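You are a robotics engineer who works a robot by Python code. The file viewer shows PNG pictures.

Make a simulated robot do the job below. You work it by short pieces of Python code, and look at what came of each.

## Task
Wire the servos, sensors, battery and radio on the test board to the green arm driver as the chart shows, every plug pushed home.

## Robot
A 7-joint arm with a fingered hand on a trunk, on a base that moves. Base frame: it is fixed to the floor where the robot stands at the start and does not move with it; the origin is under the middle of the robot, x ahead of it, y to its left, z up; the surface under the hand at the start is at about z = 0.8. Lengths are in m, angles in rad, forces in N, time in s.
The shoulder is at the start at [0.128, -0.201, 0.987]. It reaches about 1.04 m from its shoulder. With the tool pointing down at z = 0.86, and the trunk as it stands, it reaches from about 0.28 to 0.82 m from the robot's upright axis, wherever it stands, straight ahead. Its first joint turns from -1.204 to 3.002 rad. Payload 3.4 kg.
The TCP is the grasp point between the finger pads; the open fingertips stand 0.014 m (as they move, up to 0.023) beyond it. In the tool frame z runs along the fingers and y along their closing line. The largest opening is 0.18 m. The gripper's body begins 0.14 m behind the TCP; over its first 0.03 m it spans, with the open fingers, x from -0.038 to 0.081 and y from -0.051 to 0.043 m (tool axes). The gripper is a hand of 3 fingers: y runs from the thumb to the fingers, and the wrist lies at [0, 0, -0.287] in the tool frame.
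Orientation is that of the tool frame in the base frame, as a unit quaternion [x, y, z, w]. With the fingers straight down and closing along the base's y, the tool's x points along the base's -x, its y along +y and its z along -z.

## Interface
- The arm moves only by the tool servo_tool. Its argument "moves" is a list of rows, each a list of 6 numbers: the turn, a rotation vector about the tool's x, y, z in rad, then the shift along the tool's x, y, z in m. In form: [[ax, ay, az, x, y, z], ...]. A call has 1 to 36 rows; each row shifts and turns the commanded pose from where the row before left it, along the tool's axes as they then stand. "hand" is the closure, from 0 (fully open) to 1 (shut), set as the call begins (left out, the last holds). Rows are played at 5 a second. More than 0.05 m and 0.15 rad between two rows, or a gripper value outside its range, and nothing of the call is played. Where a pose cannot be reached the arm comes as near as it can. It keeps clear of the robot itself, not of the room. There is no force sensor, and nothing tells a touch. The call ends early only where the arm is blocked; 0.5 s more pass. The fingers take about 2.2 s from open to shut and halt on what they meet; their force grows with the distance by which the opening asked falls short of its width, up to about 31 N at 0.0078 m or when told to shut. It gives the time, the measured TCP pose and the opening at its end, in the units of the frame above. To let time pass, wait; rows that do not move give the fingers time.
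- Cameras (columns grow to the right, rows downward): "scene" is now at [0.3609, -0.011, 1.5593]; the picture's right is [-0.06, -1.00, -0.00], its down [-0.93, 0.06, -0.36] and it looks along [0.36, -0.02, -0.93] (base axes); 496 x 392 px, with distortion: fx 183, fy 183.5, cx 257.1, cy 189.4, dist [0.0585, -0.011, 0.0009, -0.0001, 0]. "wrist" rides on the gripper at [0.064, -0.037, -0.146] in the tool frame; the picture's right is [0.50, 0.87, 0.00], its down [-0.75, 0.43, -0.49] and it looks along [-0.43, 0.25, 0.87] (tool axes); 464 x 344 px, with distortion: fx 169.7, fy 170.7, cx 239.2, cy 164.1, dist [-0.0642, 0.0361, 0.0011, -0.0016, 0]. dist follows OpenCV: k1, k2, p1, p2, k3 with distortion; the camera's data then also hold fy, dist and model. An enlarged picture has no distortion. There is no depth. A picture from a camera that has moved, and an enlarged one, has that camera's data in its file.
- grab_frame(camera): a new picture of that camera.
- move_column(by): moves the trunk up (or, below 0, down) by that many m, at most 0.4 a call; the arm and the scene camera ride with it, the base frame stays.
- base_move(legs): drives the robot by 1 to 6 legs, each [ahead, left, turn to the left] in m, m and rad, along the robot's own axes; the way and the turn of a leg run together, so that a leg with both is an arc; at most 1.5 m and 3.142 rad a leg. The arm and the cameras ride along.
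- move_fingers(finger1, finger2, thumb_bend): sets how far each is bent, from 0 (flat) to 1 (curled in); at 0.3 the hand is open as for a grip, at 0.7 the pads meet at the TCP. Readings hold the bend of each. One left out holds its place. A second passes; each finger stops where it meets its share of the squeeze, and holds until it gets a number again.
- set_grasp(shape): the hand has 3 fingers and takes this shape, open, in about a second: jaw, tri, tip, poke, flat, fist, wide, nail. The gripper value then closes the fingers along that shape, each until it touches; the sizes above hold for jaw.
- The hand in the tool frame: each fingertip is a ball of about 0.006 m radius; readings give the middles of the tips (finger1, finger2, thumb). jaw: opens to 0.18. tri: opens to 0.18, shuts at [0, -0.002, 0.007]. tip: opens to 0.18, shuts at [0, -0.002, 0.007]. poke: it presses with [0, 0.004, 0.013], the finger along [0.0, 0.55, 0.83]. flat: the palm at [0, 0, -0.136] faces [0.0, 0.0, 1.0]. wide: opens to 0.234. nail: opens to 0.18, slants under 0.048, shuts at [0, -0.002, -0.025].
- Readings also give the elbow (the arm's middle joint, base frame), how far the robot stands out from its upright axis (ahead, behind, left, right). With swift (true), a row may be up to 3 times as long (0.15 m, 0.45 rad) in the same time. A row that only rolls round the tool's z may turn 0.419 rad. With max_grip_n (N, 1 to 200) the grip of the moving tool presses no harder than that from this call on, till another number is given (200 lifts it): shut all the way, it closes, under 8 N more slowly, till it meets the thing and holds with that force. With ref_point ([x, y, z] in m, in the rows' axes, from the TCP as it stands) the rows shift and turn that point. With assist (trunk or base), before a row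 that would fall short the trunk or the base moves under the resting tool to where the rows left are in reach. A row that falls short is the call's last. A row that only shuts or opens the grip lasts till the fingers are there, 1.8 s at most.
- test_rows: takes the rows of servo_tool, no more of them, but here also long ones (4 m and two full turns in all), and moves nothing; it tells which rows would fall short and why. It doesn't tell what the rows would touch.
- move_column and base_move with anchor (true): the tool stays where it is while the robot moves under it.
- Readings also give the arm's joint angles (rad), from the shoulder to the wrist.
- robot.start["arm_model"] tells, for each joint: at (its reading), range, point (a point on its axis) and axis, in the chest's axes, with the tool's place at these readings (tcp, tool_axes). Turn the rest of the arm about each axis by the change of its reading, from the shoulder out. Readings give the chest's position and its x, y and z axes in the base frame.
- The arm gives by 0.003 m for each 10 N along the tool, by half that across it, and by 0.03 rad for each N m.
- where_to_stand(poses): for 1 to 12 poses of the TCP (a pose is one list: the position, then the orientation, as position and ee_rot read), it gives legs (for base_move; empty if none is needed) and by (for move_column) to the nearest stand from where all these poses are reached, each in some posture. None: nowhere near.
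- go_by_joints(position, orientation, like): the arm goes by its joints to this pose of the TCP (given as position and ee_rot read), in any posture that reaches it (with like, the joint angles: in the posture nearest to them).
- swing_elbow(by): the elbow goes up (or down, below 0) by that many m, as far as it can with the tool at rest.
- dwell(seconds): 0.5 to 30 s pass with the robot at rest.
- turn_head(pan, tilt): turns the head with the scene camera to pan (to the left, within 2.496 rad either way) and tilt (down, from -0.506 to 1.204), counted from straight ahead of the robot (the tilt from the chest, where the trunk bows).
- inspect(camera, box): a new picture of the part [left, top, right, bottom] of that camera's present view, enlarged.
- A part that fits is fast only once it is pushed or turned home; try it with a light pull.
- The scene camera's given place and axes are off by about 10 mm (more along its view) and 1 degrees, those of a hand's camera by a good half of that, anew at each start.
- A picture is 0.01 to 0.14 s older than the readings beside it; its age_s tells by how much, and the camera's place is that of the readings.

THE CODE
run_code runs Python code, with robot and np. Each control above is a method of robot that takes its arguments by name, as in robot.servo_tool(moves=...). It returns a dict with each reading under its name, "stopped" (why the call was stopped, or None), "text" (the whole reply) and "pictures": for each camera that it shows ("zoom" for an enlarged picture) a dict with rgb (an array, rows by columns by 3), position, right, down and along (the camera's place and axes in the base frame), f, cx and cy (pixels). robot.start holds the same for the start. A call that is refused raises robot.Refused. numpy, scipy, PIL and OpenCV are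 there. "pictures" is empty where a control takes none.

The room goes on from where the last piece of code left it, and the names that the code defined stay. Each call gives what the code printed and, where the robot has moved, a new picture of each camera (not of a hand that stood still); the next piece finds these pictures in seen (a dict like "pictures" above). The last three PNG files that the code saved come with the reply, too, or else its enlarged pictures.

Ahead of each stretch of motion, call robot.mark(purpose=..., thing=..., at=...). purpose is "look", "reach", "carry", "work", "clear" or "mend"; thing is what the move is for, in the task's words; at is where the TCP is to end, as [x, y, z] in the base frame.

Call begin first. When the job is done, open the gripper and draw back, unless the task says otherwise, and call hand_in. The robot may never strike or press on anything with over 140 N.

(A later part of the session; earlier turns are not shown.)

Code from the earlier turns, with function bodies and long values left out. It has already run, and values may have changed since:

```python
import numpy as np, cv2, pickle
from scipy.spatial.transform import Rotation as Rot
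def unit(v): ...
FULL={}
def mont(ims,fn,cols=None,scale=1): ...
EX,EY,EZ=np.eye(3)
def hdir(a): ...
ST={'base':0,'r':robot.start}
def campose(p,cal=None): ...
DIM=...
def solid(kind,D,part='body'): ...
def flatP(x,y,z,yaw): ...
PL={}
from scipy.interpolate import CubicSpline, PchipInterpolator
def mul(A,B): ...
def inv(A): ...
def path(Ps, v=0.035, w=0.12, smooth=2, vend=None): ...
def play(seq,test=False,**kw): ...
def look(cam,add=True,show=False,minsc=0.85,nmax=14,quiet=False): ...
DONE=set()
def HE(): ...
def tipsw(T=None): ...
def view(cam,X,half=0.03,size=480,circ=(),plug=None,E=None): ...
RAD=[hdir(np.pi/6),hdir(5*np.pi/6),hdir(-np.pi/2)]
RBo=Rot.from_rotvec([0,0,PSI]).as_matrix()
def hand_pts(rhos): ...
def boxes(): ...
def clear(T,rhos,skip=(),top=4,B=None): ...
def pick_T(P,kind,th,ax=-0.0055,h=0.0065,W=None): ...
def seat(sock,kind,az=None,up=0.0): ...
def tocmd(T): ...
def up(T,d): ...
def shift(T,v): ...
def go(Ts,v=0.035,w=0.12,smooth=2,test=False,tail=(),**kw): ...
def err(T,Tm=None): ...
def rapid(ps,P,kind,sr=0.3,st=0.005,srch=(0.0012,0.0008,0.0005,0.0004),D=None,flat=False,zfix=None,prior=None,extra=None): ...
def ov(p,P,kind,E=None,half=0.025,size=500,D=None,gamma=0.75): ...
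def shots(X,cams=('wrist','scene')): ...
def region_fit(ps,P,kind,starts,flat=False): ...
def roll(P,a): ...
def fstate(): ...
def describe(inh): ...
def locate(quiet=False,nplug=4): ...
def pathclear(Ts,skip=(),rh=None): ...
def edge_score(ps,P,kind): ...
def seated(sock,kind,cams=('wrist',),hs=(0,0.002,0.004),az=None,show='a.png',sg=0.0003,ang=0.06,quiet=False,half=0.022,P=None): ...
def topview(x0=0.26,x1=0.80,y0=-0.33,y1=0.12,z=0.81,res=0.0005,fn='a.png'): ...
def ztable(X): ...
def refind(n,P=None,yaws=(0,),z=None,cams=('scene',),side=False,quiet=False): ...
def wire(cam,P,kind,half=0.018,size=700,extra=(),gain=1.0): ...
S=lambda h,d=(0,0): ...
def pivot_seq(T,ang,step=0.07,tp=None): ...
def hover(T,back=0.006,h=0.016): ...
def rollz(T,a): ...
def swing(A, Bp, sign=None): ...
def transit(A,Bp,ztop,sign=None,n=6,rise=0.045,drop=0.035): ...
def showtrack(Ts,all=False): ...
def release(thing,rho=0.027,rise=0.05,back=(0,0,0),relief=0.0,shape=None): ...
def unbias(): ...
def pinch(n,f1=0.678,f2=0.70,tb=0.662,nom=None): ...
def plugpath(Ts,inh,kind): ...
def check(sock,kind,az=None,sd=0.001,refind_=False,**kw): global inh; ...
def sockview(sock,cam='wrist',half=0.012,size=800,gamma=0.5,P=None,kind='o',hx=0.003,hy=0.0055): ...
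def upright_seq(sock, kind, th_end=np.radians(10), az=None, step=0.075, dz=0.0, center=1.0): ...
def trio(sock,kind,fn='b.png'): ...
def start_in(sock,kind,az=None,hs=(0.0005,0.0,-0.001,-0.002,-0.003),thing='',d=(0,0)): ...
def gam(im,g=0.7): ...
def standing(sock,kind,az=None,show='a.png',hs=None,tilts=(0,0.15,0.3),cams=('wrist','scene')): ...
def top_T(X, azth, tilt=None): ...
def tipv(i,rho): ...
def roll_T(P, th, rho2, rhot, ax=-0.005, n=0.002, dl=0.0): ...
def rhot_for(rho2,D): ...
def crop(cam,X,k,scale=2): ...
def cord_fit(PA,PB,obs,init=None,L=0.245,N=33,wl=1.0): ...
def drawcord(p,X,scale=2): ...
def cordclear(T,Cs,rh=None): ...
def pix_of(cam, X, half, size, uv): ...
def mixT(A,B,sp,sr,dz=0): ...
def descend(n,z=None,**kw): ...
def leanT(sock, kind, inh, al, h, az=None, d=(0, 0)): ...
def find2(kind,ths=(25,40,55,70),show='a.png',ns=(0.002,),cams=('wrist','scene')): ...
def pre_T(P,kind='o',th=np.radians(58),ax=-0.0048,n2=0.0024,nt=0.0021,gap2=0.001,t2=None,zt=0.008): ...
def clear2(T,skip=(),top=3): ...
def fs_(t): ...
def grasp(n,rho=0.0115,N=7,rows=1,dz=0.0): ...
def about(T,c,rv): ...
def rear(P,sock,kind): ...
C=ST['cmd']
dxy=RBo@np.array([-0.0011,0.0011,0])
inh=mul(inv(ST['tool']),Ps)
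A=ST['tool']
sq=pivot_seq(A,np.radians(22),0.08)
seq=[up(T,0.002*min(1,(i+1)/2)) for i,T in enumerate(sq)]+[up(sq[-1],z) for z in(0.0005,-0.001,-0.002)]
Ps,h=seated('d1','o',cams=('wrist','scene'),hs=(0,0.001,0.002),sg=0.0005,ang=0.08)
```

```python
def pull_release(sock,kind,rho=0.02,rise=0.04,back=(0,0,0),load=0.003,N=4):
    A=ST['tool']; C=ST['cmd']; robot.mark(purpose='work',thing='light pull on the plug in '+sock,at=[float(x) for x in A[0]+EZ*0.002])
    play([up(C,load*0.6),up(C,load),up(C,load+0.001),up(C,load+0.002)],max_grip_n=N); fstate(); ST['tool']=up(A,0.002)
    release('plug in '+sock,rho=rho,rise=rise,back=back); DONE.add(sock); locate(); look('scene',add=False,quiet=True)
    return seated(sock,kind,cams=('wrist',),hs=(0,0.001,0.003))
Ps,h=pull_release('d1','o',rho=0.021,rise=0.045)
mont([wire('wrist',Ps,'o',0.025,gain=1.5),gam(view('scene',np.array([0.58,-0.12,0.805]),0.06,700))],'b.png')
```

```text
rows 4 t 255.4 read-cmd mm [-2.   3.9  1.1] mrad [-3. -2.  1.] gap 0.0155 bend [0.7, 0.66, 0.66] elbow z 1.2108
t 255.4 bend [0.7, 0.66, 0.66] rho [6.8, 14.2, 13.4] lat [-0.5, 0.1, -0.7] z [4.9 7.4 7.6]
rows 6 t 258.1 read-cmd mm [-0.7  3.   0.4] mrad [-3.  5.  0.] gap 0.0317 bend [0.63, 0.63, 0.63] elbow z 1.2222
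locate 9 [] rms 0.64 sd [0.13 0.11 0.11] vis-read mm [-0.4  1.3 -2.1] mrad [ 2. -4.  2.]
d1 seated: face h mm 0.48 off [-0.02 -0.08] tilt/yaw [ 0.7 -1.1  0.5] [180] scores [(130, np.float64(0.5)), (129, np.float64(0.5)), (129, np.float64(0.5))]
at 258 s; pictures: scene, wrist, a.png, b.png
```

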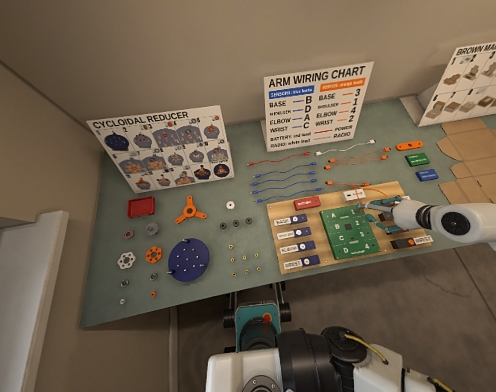

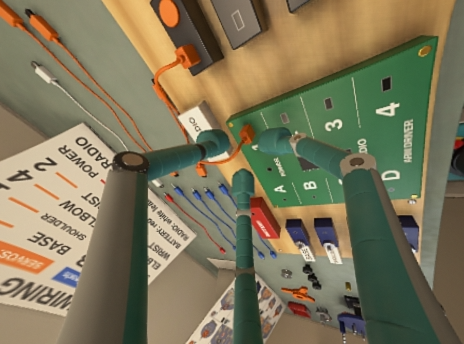

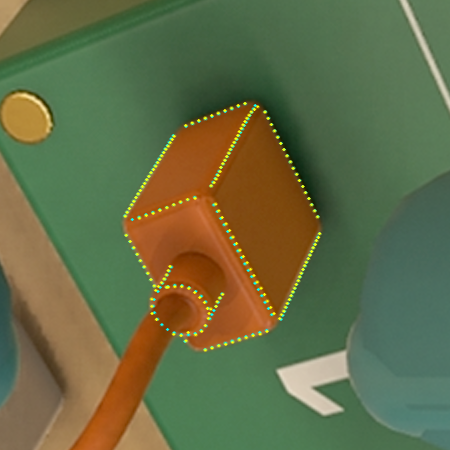

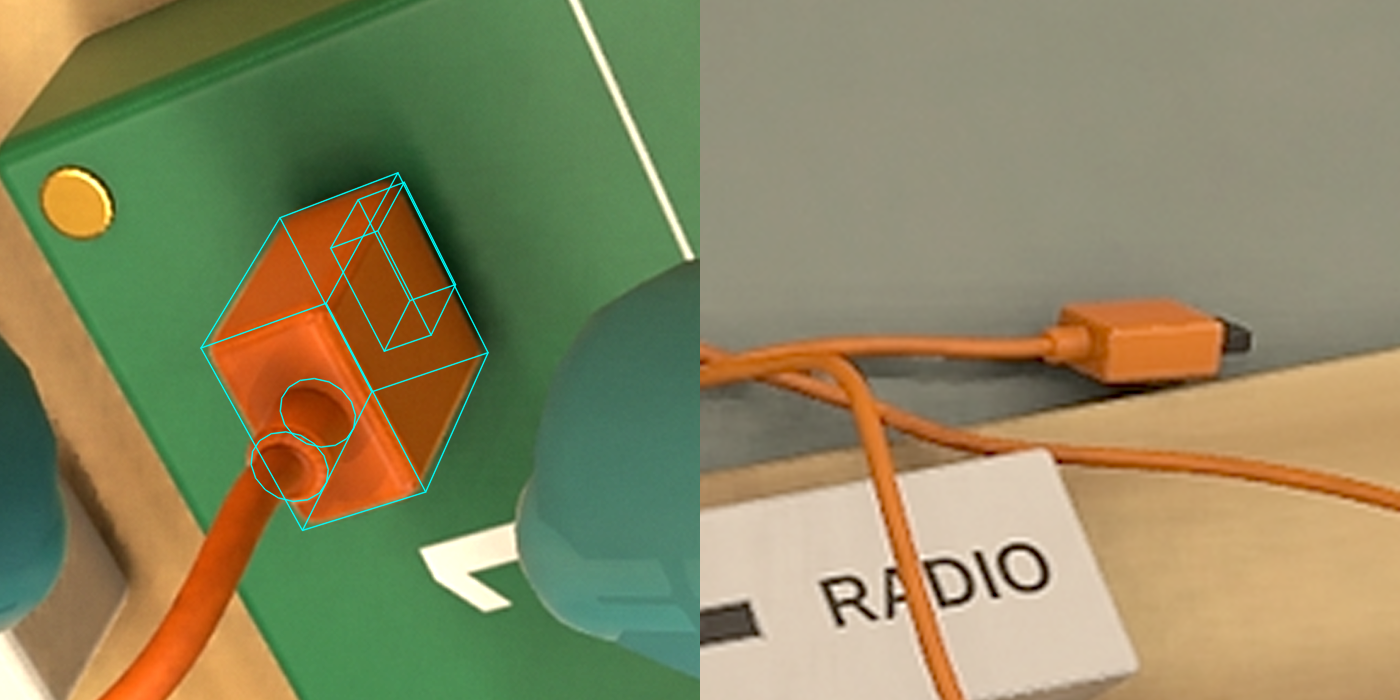

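```python
seated('d1','o',cams=('wrist','scene'),hs=(0,0.001),show=None); seated('svB','o',cams=('wrist',),hs=(0,0.001),show=None)
ims=refind('o2L',flatP(0.580,-0.135,0.808,-1.58),yaws=(-0.2,0,0.2),side=True,cams=('scene',))
P=PL['o2L']; B=boxes()['board']; print('in board frame',(P[0]-B[0])@B[1]-[B[2][0],0,0],P[1].round(2))
ims+=refind('o1L',cams=('scene',))
mont(ims,'a.png')
X=np.array([0.56,-0.1,0.82]); ps,i1=crop('scene',X,6,2); pw,i2=crop('wrist',X,2.5,2); mont([i1,i2],'b.png')
```

```text
d1 seated: face h mm -0.32 off [0.33 0.21] tilt/yaw [ 0.6 -0.8  1.1] [179, 65] scores [(187, np.float64(-0.3)), (187, np.float64(-0.3))]
svB seated: face h mm 3.02 off [-1.01  0.54] tilt/yaw [-1.4 -3.  -2. ] [144] scores [(109, np.float64(3.0)), (109, np.float64(3.0))]
o2L [ 0.5787 -0.1337  0.8074] -1.694 [154] 98 1.08
in board frame [ 0.0086 -0.1556  0.0024] [[-0.12  0.   -0.99]
 [-0.99 -0.    0.12]
 [-0.    1.    0.  ]]
o1L [0.5978 0.0196 0.8049] 1.437 [185] 166 0.55
at 258 s; pictures: a.png, b.png
```

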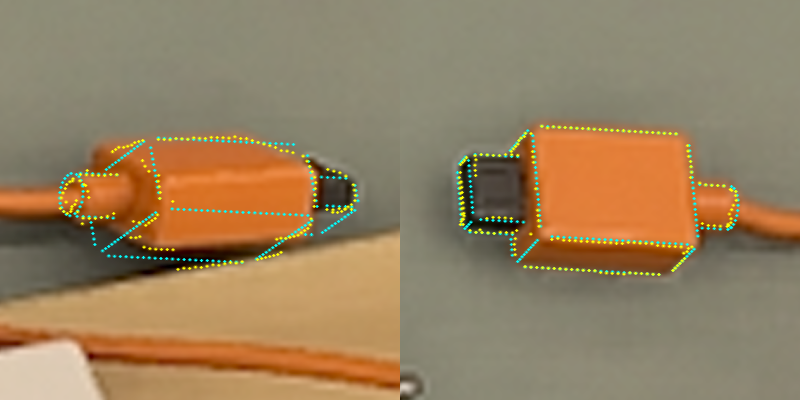

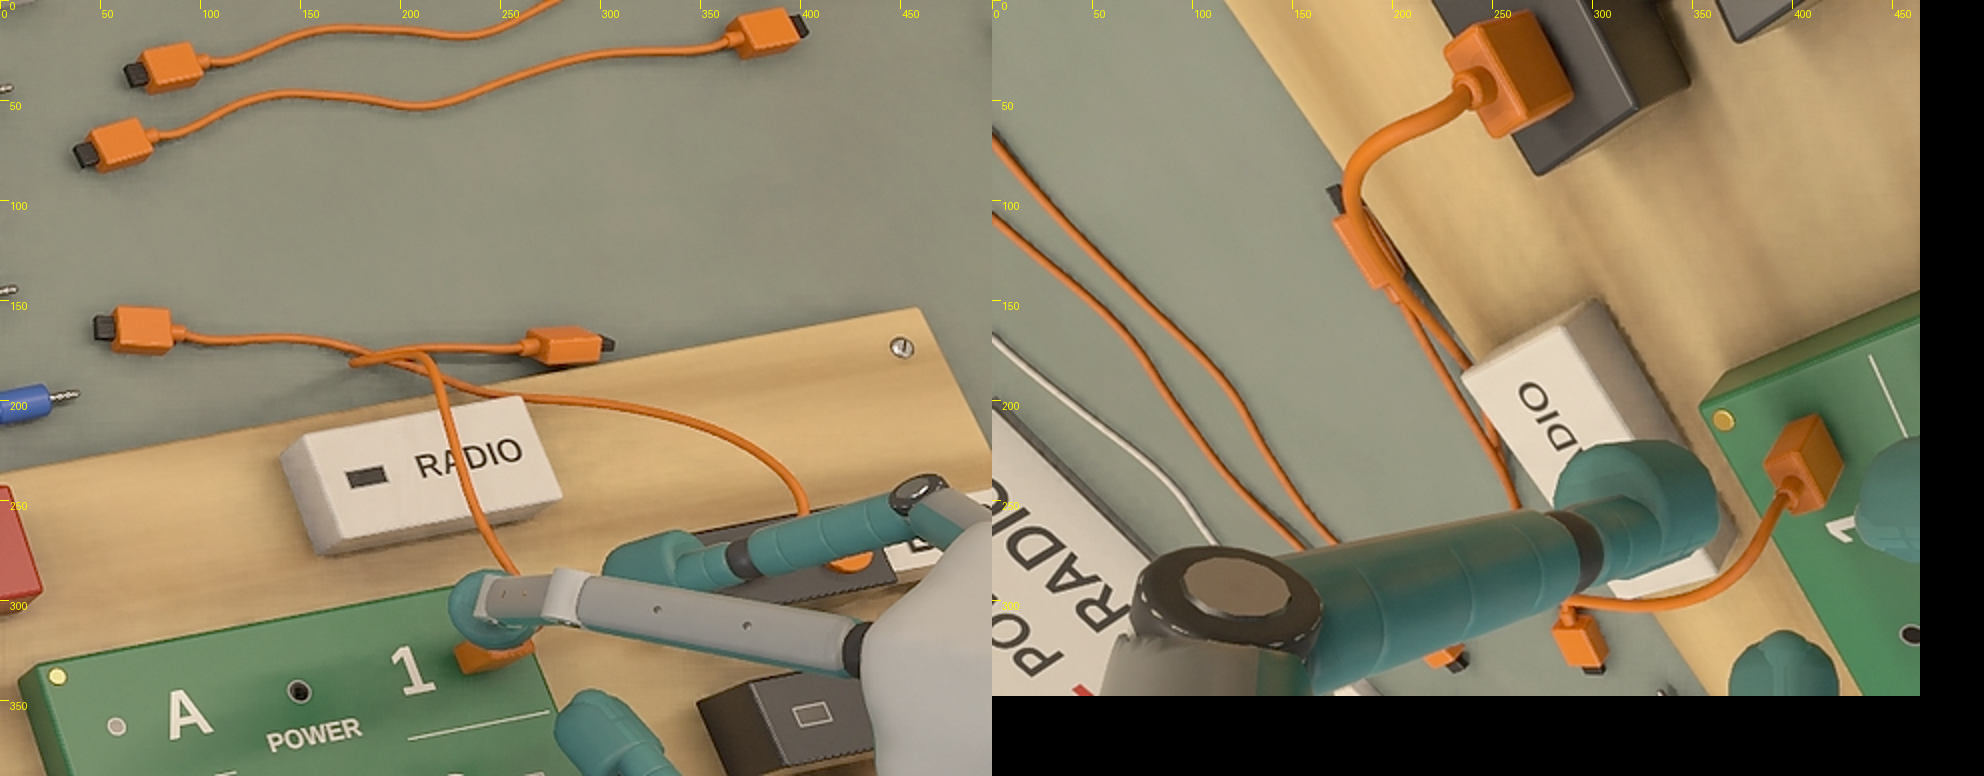

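```python
ST['parts']=(0,1,2); P=PL['o2L']; ps=shots(P[0],('scene',)); out=[]
for ro in (-0.8,-0.5,-0.25,0.25,0.5):
  for yw in (-1.6,-1.5):
    S=roll(flatP(0.579,-0.134,0.809,yw),np.pi/2+ro); S=region_fit(ps,S,'o',[S])[0][1]
    Pc,info,E=rapid(ps,S,'o',sr=0.2,st=0.002); out.append((edge_score(ps,Pc,'o'),Pc,info,E))
out.sort(key=lambda a:-a[0]); print([round(o[0]) for o in out]); sc,Pc,info,E=out[0]
# slide along the ray until it rests on the table
t=campose(FULL['scene'])[1]; v=unit(Pc[0]-t); low=(solid('o',DIM['o'])@Pc[1].T+Pc[0])[:,2].min(); Pc=(Pc[0]+v*(ztable(Pc[0])-low)/v[2],Pc[1]); print(Pc, info)
Vb=((solid('o',DIM['o'])@Pc[1].T+Pc[0])-B[0])@B[1]-[B[2][0],0,0]; print('nearest to board edge',Vb[Vb[:,0].argmin()])
mont([ov(ps[0],Pc,'o',E,0.025,500),wire('wrist',Pc,'o',0.03,500),wire('wrist',seat('svB','o'),'o',0.022,500)],'a.png'); PL['o2L']=Pc
```

```text
[121, 120, 97, 96, 90, 89, 89, 88, 86, 85]
(array([ 0.5795, -0.1333,  0.8085]), array([[-0.0158, -0.6088, -0.7931],
       [-0.9997, -0.0047,  0.0235],
       [-0.018 ,  0.7933, -0.6086]])) {'n': [142], 'inl': 137, 'rms': 0.25, 'sd': array([9.91, 9.65, 6.76, 0.57, 1.03, 1.52])}
nearest to board edge [ 0.0002 -0.1633  0.0058]
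Traceback (most recent call last):
  File "code223", line 10, in <module>
    mont([ov(ps[0],Pc,'o',E,0.025,500),wire('wrist',Pc,'o',0.03,500),wire('wrist',seat('svB','o'),'o',0.022,500)],'a.png'); PL['o2L']=Pc
          ~~^^^^^^^^^^^^^^^^^^^^^^^^^^
ValueError: setting an array element with a sequence. The requested array has an inhomogeneous shape after 1 dimensions. The detected shape was (6,) + inhomogeneous part.
at 258 s; pictures: 4224_zoom.png
```

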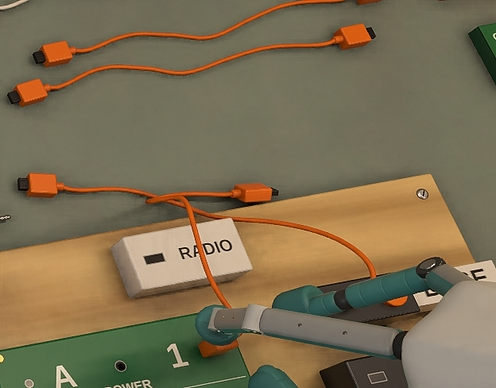

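```python
PL['o2L']=Pc
mont([ov(ps[0],Pc,'o',E[0],0.025,600),wire('wrist',Pc,'o',0.03,600),wire('wrist',seat('svB','o'),'o',0.022,600)],'a.png')
```

```text
at 258 s; pictures: a.png
```

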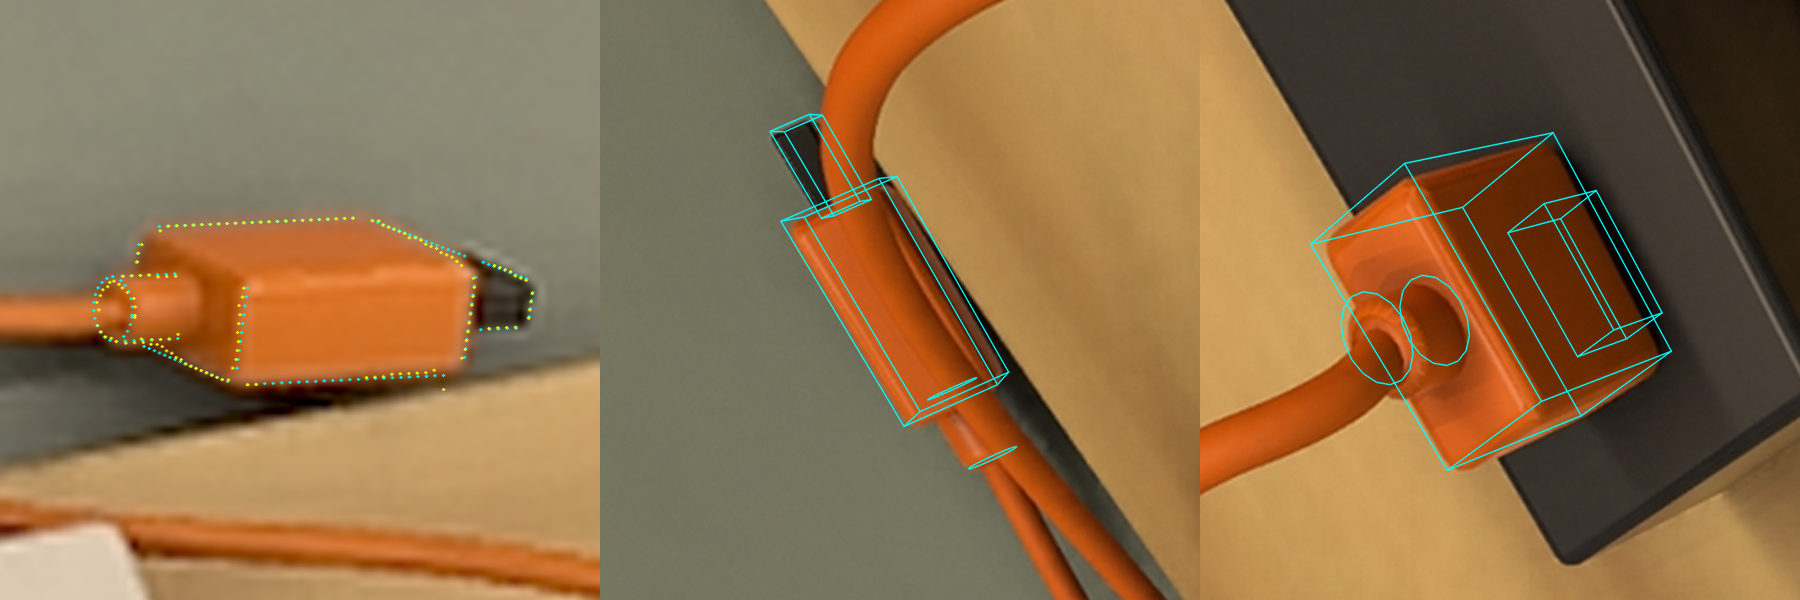

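```python
X=np.array([0.56,-0.1,0.82]); ps,i1=crop('scene',X,6,2); pw,i2=crop('wrist',X,2.5,2)
s2=[(255,174),(230,174),(205,174),(185,178),(176,181),(190,179),(205,176),(215,182),(220,197),(225,220),(232,245),(243,268),(257,285)]
w2=[(395,258),(388,275),(370,293),(345,301),(310,301),(288,300),(208,157),(225,190),(245,222),(263,253)]
s1=[(403,257),(398,238),(380,222),(350,210),(310,202),(265,199),(235,193),(210,185),(180,177),(150,170),(120,170),(95,167)]
w1=[(232,48),(215,56),(190,72),(179,92),(183,115),(200,143),(220,165),(238,183),(250,220)]
C2=cord_fit(seat('d1','o'),PL['o2L'],[(ps,s2),(pw,w2)],init=[[0.50,-0.045,0.88],[0.56,-0.04,0.86],[0.575,-0.04,0.83],[0.58,-0.06,0.812]])
C1=cord_fit(seat('svB','o'),PL['o1L'],[(ps,s1),(pw,w1)],init=[[0.51,-0.145,0.88],[0.55,-0.11,0.85],[0.58,-0.06,0.81]])
print(C2[::2].round(3).tolist()); print(C1[::2].round(3).tolist())
mont([drawcord(ps,C2),drawcord(pw,C2),drawcord(ps,C1),drawcord(pw,C1)],'a.png',2,0.8)
Pf=flatP(0.598,-0.133,0.8045,-1.586)
for th in (48,55,62,70):
    T=pick_T(Pf,'o',np.radians(th),ax=-0.005,h=0.0065); T0=shift(T,(-0.012,0,0.016))
    print(th,clear(T,[0.018]*3,skip=('o2L','table'),top=2),cordclear(T,[C1],[0.018]*3),cordclear(T,[C2],[0.018]*3),'|',clear(T0,[0.026]*3,skip=('o2L',),top=2),cordclear(T0,[C1],[0.026]*3),cordclear(T0,[C2],[0.026]*3))
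```

```text
[[0.46, -0.055, 0.86], [0.461, -0.052, 0.874], [0.472, -0.047, 0.882], [0.486, -0.044, 0.879], [0.5, -0.042, 0.875], [0.514, -0.043, 0.872], [0.529, -0.045, 0.871], [0.542, -0.048, 0.867], [0.553, -0.046, 0.857], [0.561, -0.044, 0.845], [0.568, -0.043, 0.832], [0.574, -0.047, 0.82], [0.578, -0.06, 0.814], [0.579, -0.074, 0.813], [0.578, -0.088, 0.812], [0.58, -0.103, 0.811], [0.58, -0.117, 0.809]]
[[0.482, -0.149, 0.868], [0.489, -0.148, 0.88], [0.503, -0.148, 0.88], [0.515, -0.147, 0.872], [0.525, -0.141, 0.862], [0.534, -0.132, 0.856], [0.541, -0.122, 0.848], [0.547, -0.112, 0.839], [0.552, -0.102, 0.829], [0.559, -0.091, 0.822], [0.567, -0.079, 0.818], [0.574, -0.066, 0.815], [0.58, -0.053, 0.813], [0.586, -0.039, 0.811], [0.589, -0.025, 0.808], [0.592, -0.011, 0.805], [0.596, 0.004, 0.805]]
48 [(-4.9, 'board', 'f2.49'), (-1.5, 'radio', 'f2.22')] (np.float64(-1.4), 'f2.15', np.float64(18.0)) (np.float64(-8.0), 'f2.34', np.float64(15.25)) | [(-4.5, 'radio', 'f2.11'), (2.6, 'board', 'f2.0')] (np.float64(-8.4), 'f2.50', np.float64(15.75)) (np.float64(-5.8), 'f2.33', np.float64(12.75))
55 [(-4.1, 'board', 'f2.48'), (1.1, 'radio', 'f2.19')] (np.float64(2.0), 'f2.15', np.float64(17.5)) (np.float64(-4.5), 'f2.47', np.float64(31.75)) | [(-0.7, 'radio', 'f2.11'), (3.1, 'board', 'f2.0')] (np.float64(-9.6), 'f2.50', np.float64(15.5)) (np.float64(2.6), 'f2.30', np.float64(12.5))
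62 [(-3.3, 'board', 'f2.48'), (2.9, 'radio', 'f2.17')] (np.float64(4.5), 'f2.15', np.float64(16.5)) (np.float64(-4.0), 'f2.47', np.float64(31.75)) | [(1.4, 'radio', 'f2.50'), (3.7, 'board', 'f2.0')] (np.float64(-9.1), 'f2.50', np.float64(15.0)) (np.float64(12.0), 'f2.30', np.float64(12.5))
70 [(-3.0, 'board', 'f2.47'), (5.8, 'radio', 'f2.17')] (np.float64(6.4), 'f2.15', np.float64(15.75)) (np.float64(-3.1), 'f2.47', np.float64(31.75)) | [(3.5, 'radio', 'f2.50'), (4.4, 'board', 'f2.0')] (np.float64(-8.0), 'f2.50', np.float64(14.75)) (np.float64(13.5), 'f2.0', np.float64(31.75))
at 258 s; pictures: a.png
```

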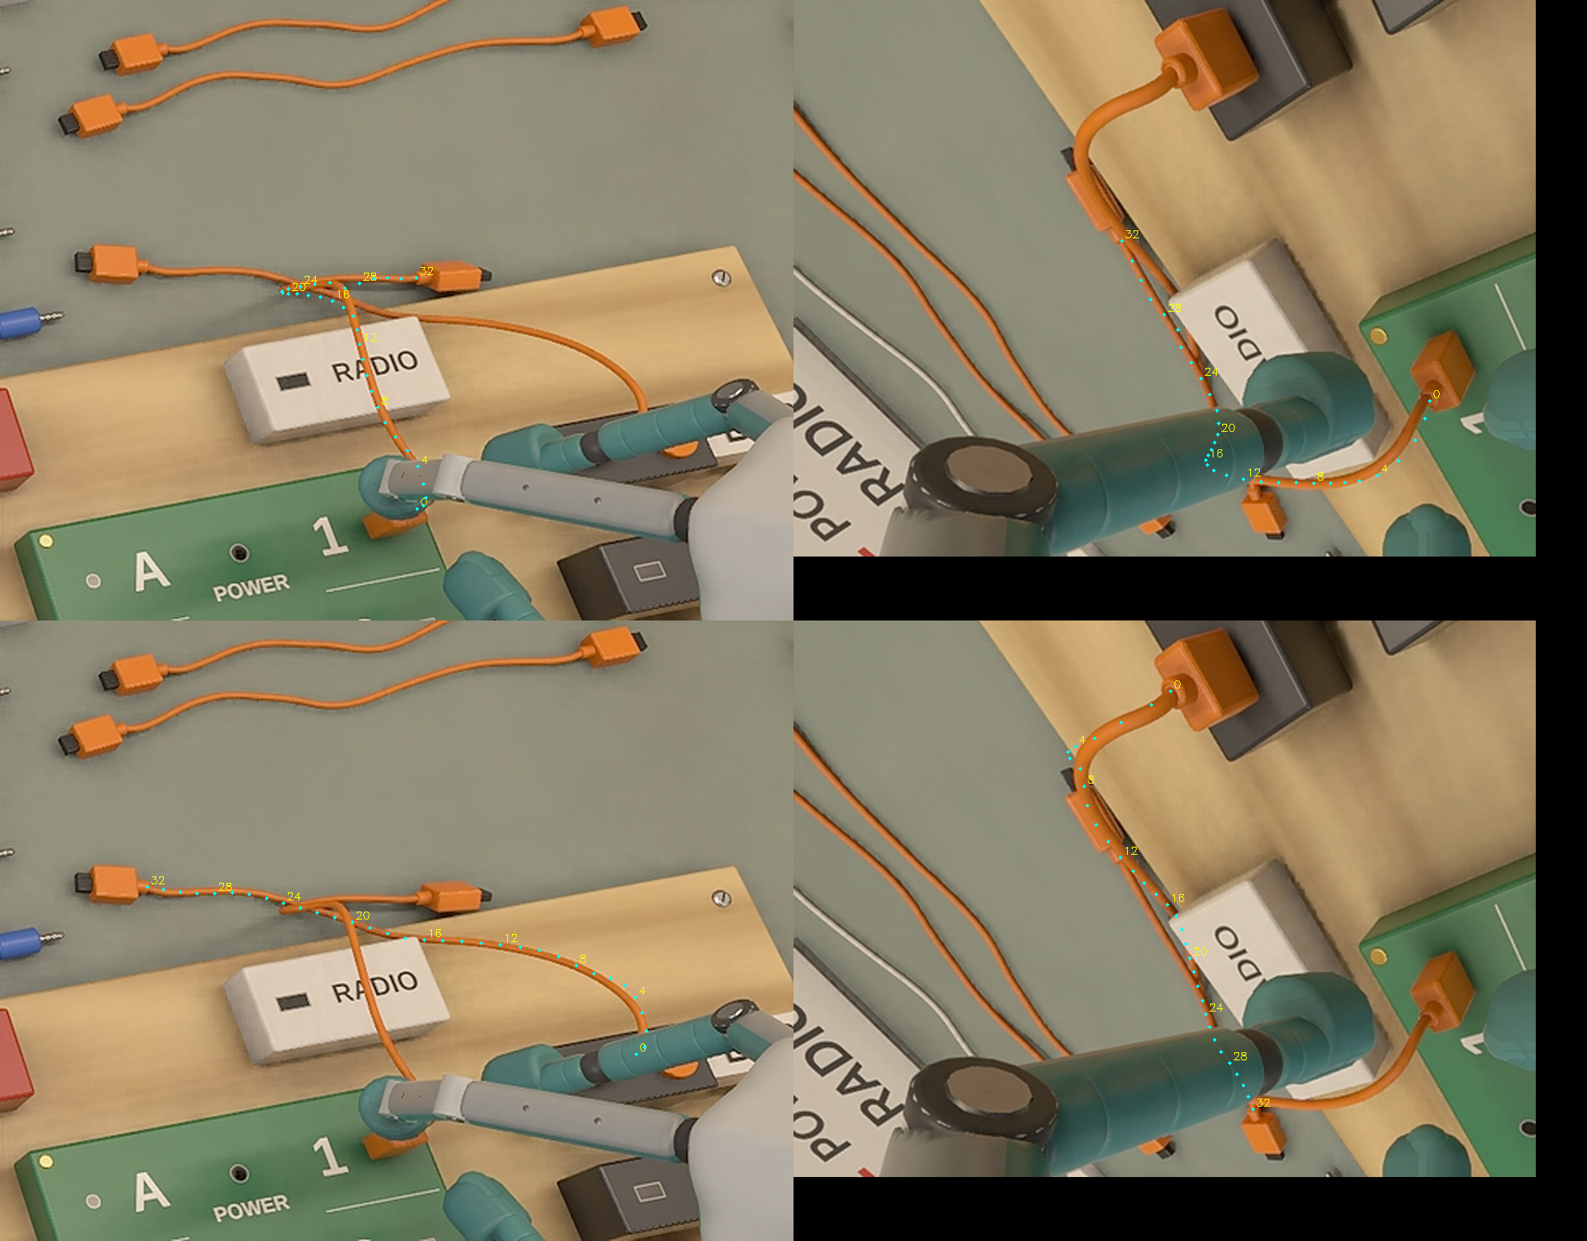

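```python
Bx=boxes(); Bx.pop('o2L'); Bx={k:Bx[k] for k in('board','radio','table','servoB','in_svB','cab_svB','in_d1','driver','svlabB')}
XC=np.concatenate([CubicSpline(np.arange(len(c)),c)(np.arange(0,len(c)-1,0.5)) for c in (C1,C2[:29])])
way=np.array([[0.5655,-0.131,0.8185],[0.576,-0.131,0.8165],[0.586,-0.131,0.8125],[0.607,-0.131,0.8085]])
Tp=pick_T(flatP(0.62,-0.133,0.8045,-1.586),'o',np.radians(50)); res=[]
for rho in (0.021,0.03):
  Pp,Rr,lab=hand_pts([rho]*3); own=np.array([l.split('.')[0] for l in lab])
  for tilt in np.radians([0,10,20,30]):
    for az in (np.arange(12)*np.pi/6 if tilt else [0]):
      for ro in np.arange(24)*np.pi/12:
        R=top_T(np.zeros(3),ro,hdir(az+np.pi/2)*-tilt if tilt else None)[1]
        if Rot.from_matrix(R.T@Tp[1]).magnitude()>1.2: continue
        for f in range(3):
            tip=RAD[f]*rho+EZ*0.007; c=9; cc=9
            for k,w in enumerate(way):
                X=(Pp-tip)@R.T+w
                for n,(c0,Rb,h) in Bx.items():
                    q=np.abs((X-c0)@Rb)-h; c=min(c,(np.linalg.norm(np.maximum(q,0),axis=1)+np.minimum(q.max(1),0)-Rr).min())
                cc=min(cc,(np.linalg.norm(X[:153,None]-XC[None],axis=2)-Rr[:153,None]).min()-0.0017)
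                o=own!=('f1','f2','th')[f]; q=np.abs(X[o]-[w[0]+0.016,-0.135,0.808])-[0.014,0.018,0.009]; cc=min(cc,(np.linalg.norm(np.maximum(q,0),axis=1)-Rr[o]).min())
            res.append((round(min(c+0.001,cc)*1e3,1),round(c*1e3,1),round(cc*1e3,1),rho,round(np.degrees(tilt)),round(np.degrees(az)),round(np.degrees(ro)),f,round(Rot.from_matrix(R.T@Tp[1]).magnitude(),2),round(Rot.from_matrix(R.T@ST['tool'][1]).magnitude(),2),R))
res.sort(key=lambda a:-a[0])
for r_ in res[:25]: print([float(x) for x in r_[:-1]])
```

```text
[3.7, 2.7, 5.8, 0.021, 10.0, 210.0, 75.0, 2.0, 1.05, 2.24]
[3.7, 2.7, 7.0, 0.021, 20.0, 210.0, 75.0, 2.0, 1.07, 2.28]
[3.7, 2.7, 3.7, 0.021, 20.0, 210.0, 330.0, 1.0, 1.08, 0.8]
[3.7, 2.7, 6.7, 0.021, 30.0, 210.0, 75.0, 2.0, 1.12, 2.32]
[3.7, 2.7, 5.0, 0.03, 0.0, 0.0, 75.0, 1.0, 1.05, 2.21]
[3.7, 2.7, 5.6, 0.03, 10.0, 30.0, 345.0, 0.0, 1.13, 0.65]
[3.7, 2.7, 3.7, 0.03, 10.0, 60.0, 75.0, 1.0, 1.13, 2.18]
[3.7, 2.7, 7.7, 0.03, 10.0, 60.0, 345.0, 0.0, 1.15, 0.66]
[3.7, 2.7, 8.0, 0.03, 10.0, 90.0, 345.0, 0.0, 1.15, 0.7]
[3.7, 2.7, 10.5, 0.03, 10.0, 210.0, 330.0, 1.0, 1.15, 0.65]
[3.7, 2.7, 8.7, 0.03, 10.0, 240.0, 330.0, 1.0, 1.13, 0.63]
[3.7, 2.7, 5.5, 0.03, 10.0, 240.0, 345.0, 1.0, 0.92, 0.81]
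[3.7, 2.7, 6.9, 0.03, 10.0, 270.0, 90.0, 2.0, 1.17, 2.5]
[3.7, 2.7, 6.9, 0.03, 10.0, 270.0, 330.0, 1.0, 1.15, 0.58]
[3.7, 2.7, 3.7, 0.03, 10.0, 270.0, 345.0, 1.0, 0.92, 0.78]
[3.7, 2.7, 6.8, 0.03, 20.0, 60.0, 0.0, 0.0, 1.15, 0.88]
[3.7, 2.7, 9.1, 0.03, 20.0, 90.0, 0.0, 0.0, 1.15, 0.93]
[3.7, 2.7, 7.3, 0.03, 20.0, 120.0, 0.0, 0.0, 1.09, 1.0]
[3.7, 2.7, 12.0, 0.03, 20.0, 210.0, 75.0, 2.0, 1.07, 2.28]
[3.7, 2.7, 11.9, 0.03, 20.0, 210.0, 330.0, 1.0, 1.08, 0.8]
[3.7, 2.7, 3.7, 0.03, 20.0, 240.0, 75.0, 2.0, 0.95, 2.29]
[3.7, 2.7, 8.7, 0.03, 20.0, 240.0, 90.0, 2.0, 1.19, 2.54]
[3.7, 2.7, 8.7, 0.03, 20.0, 240.0, 330.0, 1.0, 1.05, 0.76]
[3.7, 2.7, 5.7, 0.03, 20.0, 240.0, 345.0, 1.0, 0.82, 0.93]
[3.7, 2.7, 5.4, 0.03, 20.0, 270.0, 90.0, 2.0, 1.11, 2.54]
at 258 s; pictures: none, as the robot has not moved
```

```python
way=np.array([[0.5715,-0.115,0.822],[0.5715,-0.115,0.8105],[0.582,-0.115,0.8085],[0.612,-0.115,0.8077]]); res=[]
XC=np.concatenate([CubicSpline(np.arange(len(c)),c)(np.arange(0,len(c)-1,0.5)) for c in (C1,C2[:24])]); Po=PL['o2L']
for rho in (0.021,0.03):
  Pp,Rr,lab=hand_pts([rho]*3); own=np.array([l.split('.')[0] for l in lab])
  for tilt in np.radians([0,10,20,30]):
    for az in (np.arange(12)*np.pi/6 if tilt else [0]):
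      for ro in np.arange(24)*np.pi/12:
        R=top_T(np.zeros(3),ro,hdir(az+np.pi/2)*-tilt if tilt else None)[1]
        if Rot.from_matrix(R.T@Tp[1]).magnitude()>1.3 or Rot.from_matrix(R.T@ST['tool'][1]).magnitude()>1.8: continue
        for f in range(3):
            tip=RAD[f]*rho+EZ*0.007; c=9; cc=9; cp=9
            for k,w in enumerate(way):
                X=(Pp-tip)@R.T+w
                for n,(c0,Rb,h) in Bx.items():
                    q=np.abs((X-c0)@Rb)-h; c=min(c,(np.linalg.norm(np.maximum(q,0),axis=1)+np.minimum(q.max(1),0)-Rr).min())
                cc=min(cc,(np.linalg.norm(X[:153,None]-XC[None],axis=2)-Rr[:153,None]).min()-0.0017)
                if k<2: q=np.abs((X-Po[0])@Po[1])-[0.01,0.008,0.0045]; cp=min(cp,(np.linalg.norm(np.maximum(q,0),axis=1)-Rr).min())
            res.append((round(min(c+0.001,cc,cp)*1e3,1),round(c*1e3,1),round(cc*1e3,1),round(cp*1e3,1),rho,round(np.degrees(tilt)),round(np.degrees(az)),round(np.degrees(ro)),f,round(Rot.from_matrix(R.T@Tp[1]).magnitude(),2),round(Rot.from_matrix(R.T@ST['tool'][1]).magnitude(),2),R))
res.sort(key=lambda a:(-a[0],-a[2]))
for r_ in res[:20]: print([float(x) for x in r_[:-1]])
```

```text
[-1.2, -2.2, 9.9, 2.4, 0.03, 30.0, 210.0, 330.0, 1.0, 1.05, 0.96]
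[-1.2, -2.2, 9.4, -0.7, 0.03, 20.0, 90.0, 345.0, 0.0, 1.28, 0.71]
[-1.2, -2.2, 9.1, 0.1, 0.021, 30.0, 210.0, 330.0, 1.0, 1.05, 0.96]
[-1.2, -2.2, 9.1, 2.4, 0.03, 20.0, 210.0, 330.0, 1.0, 1.08, 0.8]
[-1.2, -2.2, 8.3, 0.1, 0.021, 20.0, 210.0, 330.0, 1.0, 1.08, 0.8]
[-1.2, -2.2, 8.2, 2.4, 0.03, 10.0, 210.0, 330.0, 1.0, 1.15, 0.65]
[-1.2, -2.2, 7.7, 1.0, 0.021, 10.0, 120.0, 330.0, 0.0, 1.29, 0.56]
[-1.2, -2.2, 7.4, 0.1, 0.021, 10.0, 210.0, 330.0, 1.0, 1.15, 0.65]
[-1.2, -2.2, 7.0, -0.9, 0.021, 20.0, 120.0, 345.0, 0.0, 1.21, 0.8]
[-1.2, -2.2, 6.6, 2.4, 0.03, 10.0, 240.0, 330.0, 1.0, 1.13, 0.63]
[-1.2, -2.2, 5.9, 1.8, 0.021, 10.0, 240.0, 330.0, 1.0, 1.13, 0.63]
[-1.2, -2.2, 5.8, 2.4, 0.021, 20.0, 210.0, 345.0, 1.0, 0.88, 0.95]
[-1.2, -2.2, 5.8, 2.4, 0.03, 20.0, 240.0, 330.0, 1.0, 1.05, 0.76]
[-1.2, -2.2, 5.7, 2.4, 0.03, 10.0, 210.0, 345.0, 1.0, 0.94, 0.82]
[-1.2, -2.2, 5.3, 1.7, 0.03, 0.0, 0.0, 330.0, 0.0, 1.23, 0.51]
[-1.2, -2.2, 5.0, 2.4, 0.021, 20.0, 240.0, 330.0, 1.0, 1.05, 0.76]
[-1.2, -2.2, 5.0, 2.4, 0.03, 10.0, 270.0, 330.0, 1.0, 1.15, 0.58]
[-1.2, -2.2, 5.0, 2.4, 0.03, 30.0, 240.0, 330.0, 1.0, 1.0, 0.91]
[-1.2, -2.2, 4.3, 2.4, 0.021, 30.0, 240.0, 330.0, 1.0, 1.0, 0.91]
[-1.2, -2.2, 4.0, 1.7, 0.021, 0.0, 0.0, 330.0, 0.0, 1.23, 0.51]
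at 258 s; pictures: none, as the robot has not moved
```

```python
R=top_T(np.zeros(3),np.radians(345),hdir(np.radians(210)+np.pi/2)*-np.radians(20))[1]; t2=np.array(ST['r']['fingertips'][1])
TW=lambda w:(np.array(w)-R@t2,R)
Bp=TW([0.5745,-0.113,0.824]); Ts=transit(ST['tool'],Bp,0.90,rise=0.018,drop=0.045,n=4)
print(pathclear(Ts),min(cordclear(T,[C1,C2]) for T in path([ST['tool']]+Ts,0.01,0.1))); showtrack(Ts); print(go(Ts,test=True))
print((np.array(ST['r']['fingertips'])@Bp[1].T+Bp[0]).round(4))
```

```text
(((7.3, 'o2L', 'f2.0'), 23), 24) (np.float64(8.6), 'f2.0', np.float64(63.25))
[-0.47  2.45  0.28  0.96 -0.9   1.63  0.08] 0.0 elbow [ 0.315 -0.061  1.164] wrist [ 0.667 -0.084  1.103]
max ik err mm 0.0
every row is in reach
[[ 0.5656 -0.1494  0.833 ]
 [ 0.5745 -0.113   0.824 ]
 [ 0.6002 -0.1409  0.8212]]
at 258 s; pictures: scene, wrist
```

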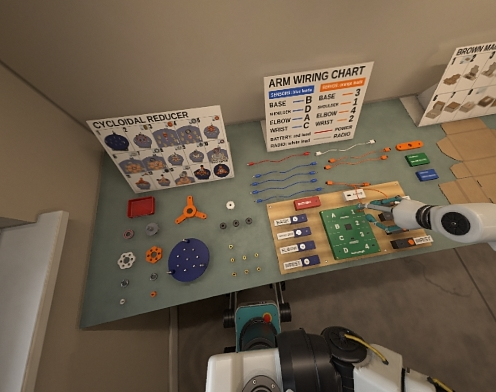

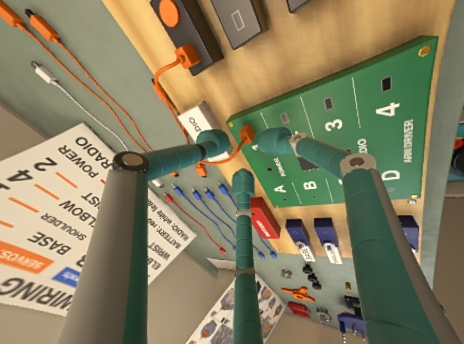

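```python
tt=np.array(ST['r']['fingertips'])
for r_ in res[:60]:
    if r_[8]==1:
        tp=(np.array([RAD[i]*r_[4] for i in range(3)])-RAD[1]*r_[4])@r_[-1].T
        if tp[2,2]>-0.0005: print([float(x) for x in r_[:-1]],(tp*1e3).round(0).tolist())
```

```text
[-1.2, -2.2, 9.9, 2.4, 0.03, 30.0, 210.0, 330.0, 1.0, 1.05, 0.96] [[-21.0, -42.0, 22.0], [0.0, 0.0, 0.0], [26.0, -45.0, -0.0]]
[-1.2, -2.2, 9.1, 0.1, 0.021, 30.0, 210.0, 330.0, 1.0, 1.05, 0.96] [[-15.0, -29.0, 16.0], [0.0, 0.0, 0.0], [18.0, -32.0, -0.0]]
[-1.2, -2.2, 9.1, 2.4, 0.03, 20.0, 210.0, 330.0, 1.0, 1.08, 0.8] [[-24.0, -44.0, 15.0], [0.0, 0.0, 0.0], [26.0, -45.0, -0.0]]
[-1.2, -2.2, 8.3, 0.1, 0.021, 20.0, 210.0, 330.0, 1.0, 1.08, 0.8] [[-17.0, -31.0, 11.0], [0.0, 0.0, 0.0], [18.0, -32.0, -0.0]]
[-1.2, -2.2, 8.2, 2.4, 0.03, 10.0, 210.0, 330.0, 1.0, 1.15, 0.65] [[-25.0, -45.0, 8.0], [0.0, 0.0, 0.0], [26.0, -45.0, -0.0]]
[-1.2, -2.2, 7.4, 0.1, 0.021, 10.0, 210.0, 330.0, 1.0, 1.15, 0.65] [[-18.0, -31.0, 5.0], [0.0, 0.0, 0.0], [18.0, -32.0, -0.0]]
[-1.2, -2.2, 6.6, 2.4, 0.03, 10.0, 240.0, 330.0, 1.0, 1.13, 0.63] [[-26.0, -44.0, 9.0], [0.0, 0.0, 0.0], [26.0, -45.0, 5.0]]
[-1.2, -2.2, 5.9, 1.8, 0.021, 10.0, 240.0, 330.0, 1.0, 1.13, 0.63] [[-18.0, -31.0, 6.0], [0.0, 0.0, 0.0], [18.0, -31.0, 3.0]]
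[-1.2, -2.2, 5.8, 2.4, 0.03, 20.0, 240.0, 330.0, 1.0, 1.05, 0.76] [[-24.0, -42.0, 18.0], [0.0, 0.0, 0.0], [27.0, -44.0, 9.0]]
[-1.2, -2.2, 5.0, 2.4, 0.021, 20.0, 240.0, 330.0, 1.0, 1.05, 0.76] [[-17.0, -30.0, 12.0], [0.0, 0.0, 0.0], [19.0, -31.0, 6.0]]
[-1.2, -2.2, 5.0, 2.4, 0.03, 10.0, 270.0, 330.0, 1.0, 1.15, 0.58] [[-26.0, -44.0, 8.0], [0.0, 0.0, 0.0], [26.0, -44.0, 8.0]]
[-1.2, -2.2, 5.0, 2.4, 0.03, 30.0, 240.0, 330.0, 1.0, 1.0, 0.91] [[-23.0, -39.0, 26.0], [0.0, 0.0, 0.0], [28.0, -42.0, 13.0]]
[-1.2, -2.2, 4.3, 2.4, 0.021, 30.0, 240.0, 330.0, 1.0, 1.0, 0.91] [[-16.0, -27.0, 18.0], [0.0, 0.0, 0.0], [19.0, -29.0, 9.0]]
[-1.2, -2.2, 4.0, 2.4, 0.03, 10.0, 240.0, 345.0, 1.0, 0.92, 0.81] [[-13.0, -50.0, 9.0], [0.0, 0.0, 0.0], [37.0, -37.0, 2.0]]
[-1.2, -2.2, 3.2, 2.4, 0.03, 20.0, 240.0, 345.0, 1.0, 0.82, 0.93] [[-12.0, -48.0, 17.0], [0.0, 0.0, 0.0], [37.0, -36.0, 5.0]]
[-1.2, -2.2, 3.0, 2.4, 0.021, 10.0, 240.0, 345.0, 1.0, 0.92, 0.81] [[-9.0, -35.0, 6.0], [0.0, 0.0, 0.0], [26.0, -26.0, 2.0]]
[-1.2, -2.2, 2.6, 2.4, 0.03, 20.0, 270.0, 330.0, 1.0, 1.09, 0.69] [[-26.0, -42.0, 15.0], [0.0, 0.0, 0.0], [26.0, -42.0, 15.0]]
[-1.2, -2.2, 2.4, 2.4, 0.021, 10.0, 270.0, 330.0, 1.0, 1.15, 0.58] [[-18.0, -31.0, 5.0], [0.0, 0.0, 0.0], [18.0, -31.0, 5.0]]
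[-1.2, -2.2, 2.4, 2.4, 0.03, 30.0, 240.0, 345.0, 1.0, 0.76, 1.06] [[-10.0, -44.0, 25.0], [0.0, 0.0, 0.0], [38.0, -35.0, 7.0]]
[-1.2, -2.2, 2.2, 2.4, 0.021, 20.0, 240.0, 345.0, 1.0, 0.82, 0.93] [[-8.0, -33.0, 12.0], [0.0, 0.0, 0.0], [26.0, -25.0, 3.0]]
[-1.2, -2.2, 2.1, 2.4, 0.03, 10.0, 270.0, 345.0, 1.0, 0.92, 0.78] [[-13.0, -49.0, 9.0], [0.0, 0.0, 0.0], [37.0, -36.0, 6.0]]
[-1.2, -2.2, 1.8, 2.4, 0.03, 10.0, 240.0, 0.0, 1.0, 0.73, 1.03] [[0.0, -51.0, 8.0], [0.0, 0.0, 0.0], [45.0, -26.0, -0.0]]
[-1.2, -2.2, 1.4, 2.4, 0.03, 20.0, 240.0, 0.0, 1.0, 0.61, 1.12] [[1.0, -50.0, 15.0], [0.0, 0.0, 0.0], [45.0, -26.0, -0.0]]
[-1.2, -2.2, 1.2, 2.4, 0.021, 10.0, 270.0, 345.0, 1.0, 0.92, 0.78] [[-9.0, -35.0, 6.0], [0.0, 0.0, 0.0], [26.0, -25.0, 4.0]]
[-1.2, -2.2, 0.9, 2.4, 0.03, 10.0, 300.0, 345.0, 1.0, 0.97, 0.74] [[-14.0, -50.0, 6.0], [0.0, 0.0, 0.0], [36.0, -36.0, 9.0]]
[-1.2, -2.2, 0.8, 2.4, 0.03, 30.0, 210.0, 315.0, 1.0, 1.27, 0.89] [[-31.0, -33.0, 25.0], [0.0, 0.0, 0.0], [15.0, -49.0, 7.0]]
[-1.2, -2.2, 0.6, 2.3, 0.021, 10.0, 240.0, 0.0, 1.0, 0.73, 1.03] [[0.0, -36.0, 5.0], [0.0, 0.0, 0.0], [32.0, -18.0, -0.0]]
[-1.2, -2.2, 0.6, 0.6, 0.021, 30.0, 210.0, 315.0, 1.0, 1.27, 0.89] [[-22.0, -23.0, 18.0], [0.0, 0.0, 0.0], [11.0, -35.0, 5.0]]
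[-1.2, -2.2, 0.6, 2.4, 0.03, 30.0, 240.0, 0.0, 1.0, 0.54, 1.24] [[3.0, -47.0, 22.0], [0.0, 0.0, 0.0], [45.0, -26.0, -0.0]]
[-1.2, -2.2, 0.1, 2.4, 0.021, 20.0, 240.0, 0.0, 1.0, 0.61, 1.12] [[1.0, -35.0, 11.0], [0.0, 0.0, 0.0], [32.0, -18.0, -0.0]]
[-1.2, -2.2, -0.2, 2.4, 0.03, 20.0, 270.0, 345.0, 1.0, 0.84, 0.87] [[-13.0, -47.0, 17.0], [0.0, 0.0, 0.0], [37.0, -35.0, 13.0]]
[-1.2, -2.2, -0.3, 2.4, 0.03, 10.0, 270.0, 0.0, 1.0, 0.73, 1.01] [[0.0, -51.0, 9.0], [0.0, 0.0, 0.0], [45.0, -26.0, 5.0]]
[-1.2, -2.2, -0.7, 2.4, 0.03, 0.0, 0.0, 15.0, 1.0, 0.74, 1.2] [[13.0, -50.0, 0.0], [0.0, 0.0, 0.0], [50.0, -13.0, 0.0]]
[-1.2, -2.2, -0.8, 2.3, 0.03, 10.0, 60.0, 45.0, 1.0, 0.89, 1.66] [[37.0, -37.0, -2.0], [0.0, 0.0, 0.0], [50.0, 13.0, 6.0]]
[-1.2, -2.2, -0.9, 2.4, 0.03, 0.0, 0.0, 45.0, 1.0, 0.75, 1.7] [[37.0, -37.0, 0.0], [0.0, 0.0, 0.0], [50.0, 13.0, 0.0]]
at 258 s; pictures: none, as the robot has not moved
```

```python
R=top_T(np.zeros(3),np.radians(330),hdir(np.radians(240)+np.pi/2)*-np.radians(20))[1]
Bp=TW([0.5745,-0.113,0.823]); Ts=transit(ST['tool'],Bp,0.90,rise=0.018,drop=0.045,n=4)
print(pathclear(Ts),min(cordclear(T,[C1,C2]) for T in path([ST['tool']]+Ts,0.01,0.1)))
robot.mark(purpose='reach',thing='loose orange plug, to draw it away from the board edge',at=[float(x) for x in TW([0.5745,-0.113,0.809])[0]])
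go(Ts,v=0.03,w=0.12); locate(); look('scene',add=False,quiet=True); err(Bp); print(tipsw().round(4))
P=PL['o2L']; ps=shots(P[0],('wrist','scene')); ST['parts']=(0,1,2); Pc,info,E=rapid(ps,P,'o',sr=0.1,st=0.002,srch=(0.002,0.0012,0.0008,0.0005)); print(Pc,info['n']); 
edge=[(B[0]+B[1]@[B[2][0],y,0.005],0.0003) for y in np.arange(-0.17,-0.09,0.01)]
mont([view('wrist',np.array([0.575,-0.12,0.81]),0.035,700,circ=edge,plug=[(Pc,'o')]),view('scene',np.array([0.575,-0.12,0.81]),0.035,700,circ=edge,plug=[(Pc,'o')])],'a.png')
```

```text
(((6.9, 'o2L', 'f2.0'), 23), 24) (np.float64(7.1), 'f1.50', np.float64(9.5))
rows 10 t 260.7 read-cmd mm [-0.3  3.1  0.7] mrad [-2.  0.  4.] gap 0.0317 bend [0.63, 0.63, 0.63] elbow z 1.1942
locate 6 ['radT', 'svlB', 'svlS', 'svlE', 'o3R', 'o1L'] rms 0.76 sd [0.09 0.12 0.07] vis-read mm [ 0.1 -0.1 -1.5] mrad [ 5. -2. -0.]
tool-aim mm [ 0.85 -1.3   0.85] mrad [ 3. -3.  2.]
[[ 0.557  -0.1456  0.8365]
 [ 0.5754 -0.1143  0.8239]
 [ 0.5941 -0.1467  0.8309]]
(array([ 0.5791, -0.1328,  0.809 ]), array([[-0.0076, -0.5838, -0.8118],
       [-0.9999,  0.0132, -0.0001],
       [ 0.0108,  0.8118, -0.5839]])) [152, 64]
at 261 s; pictures: scene, wrist, a.png
```

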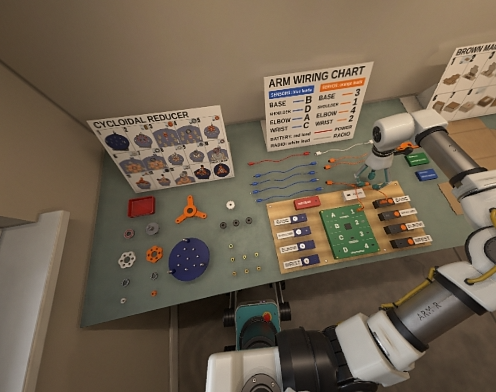

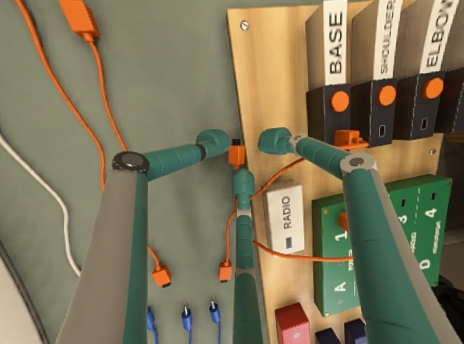

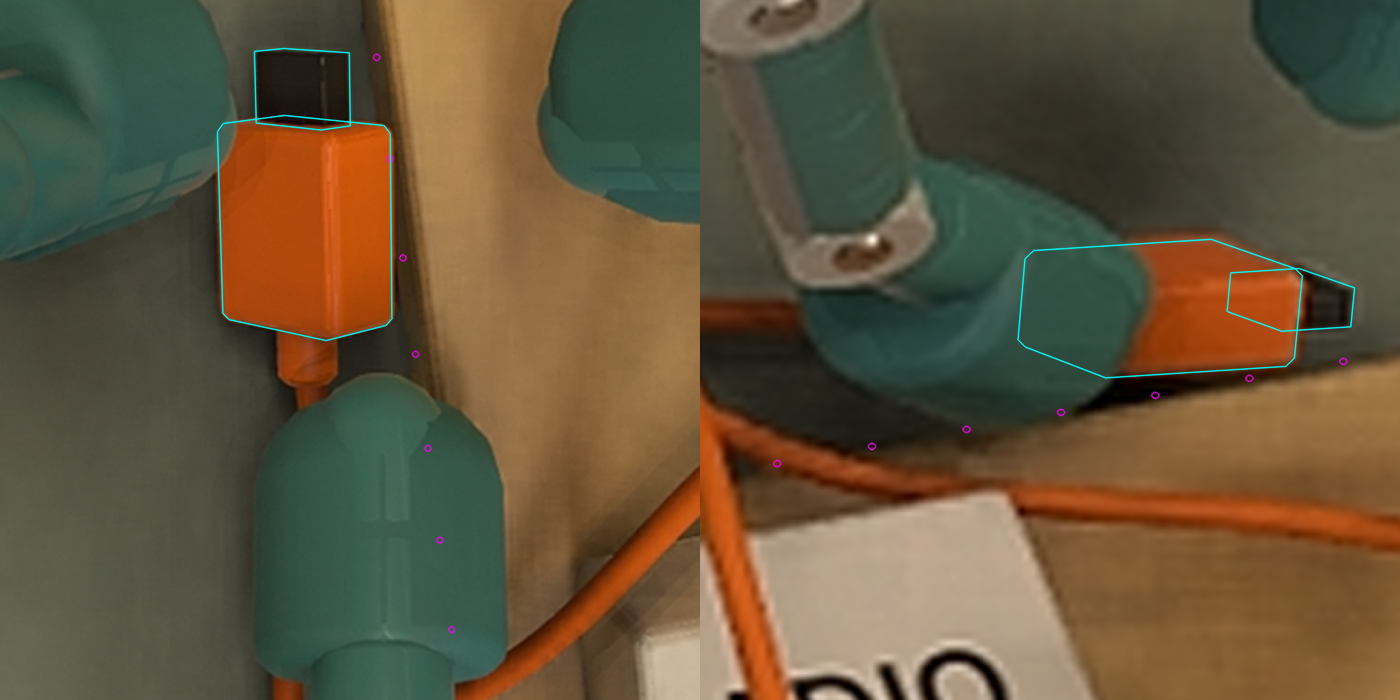

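```python
Ts=[TW(w) for w in ([0.5732,-0.1145,0.816],[0.5732,-0.1145,0.8095],[0.582,-0.1145,0.8085],[0.617,-0.116,0.808],[0.616,-0.113,0.815],[0.616,-0.108,0.838])]
robot.mark(purpose='mend',thing='draw the loose orange plug away from the board edge',at=[float(x) for x in Ts[3][0]])
go(Ts,v=0.007,w=0.1,smooth=0.7); locate(); look('scene',add=False,quiet=True); fstate()
mont([gam(view('wrist',np.array([0.605,-0.13,0.805]),0.05,700)),gam(view('scene',np.array([0.605,-0.13,0.805]),0.05,700))],'a.png')
```

```text
rows 15 t 264.1 read-cmd mm [-0.5  3.   1. ] mrad [-2. -3.  3.] gap 0.032 bend [0.63, 0.63, 0.63] elbow z 1.1794
locate 8 [] rms 0.8 sd [0.11 0.15 0.1 ] vis-read mm [-0.2  0.2 -1.2] mrad [1. 1. 1.]
t 264.1 bend [0.63, 0.63, 0.63] rho [21.7, 22.4, 21.8] lat [0.0, 0.7, 0.3] z [7.3 6.9 6.7]
at 266 s; pictures: scene, wrist, a.png
```

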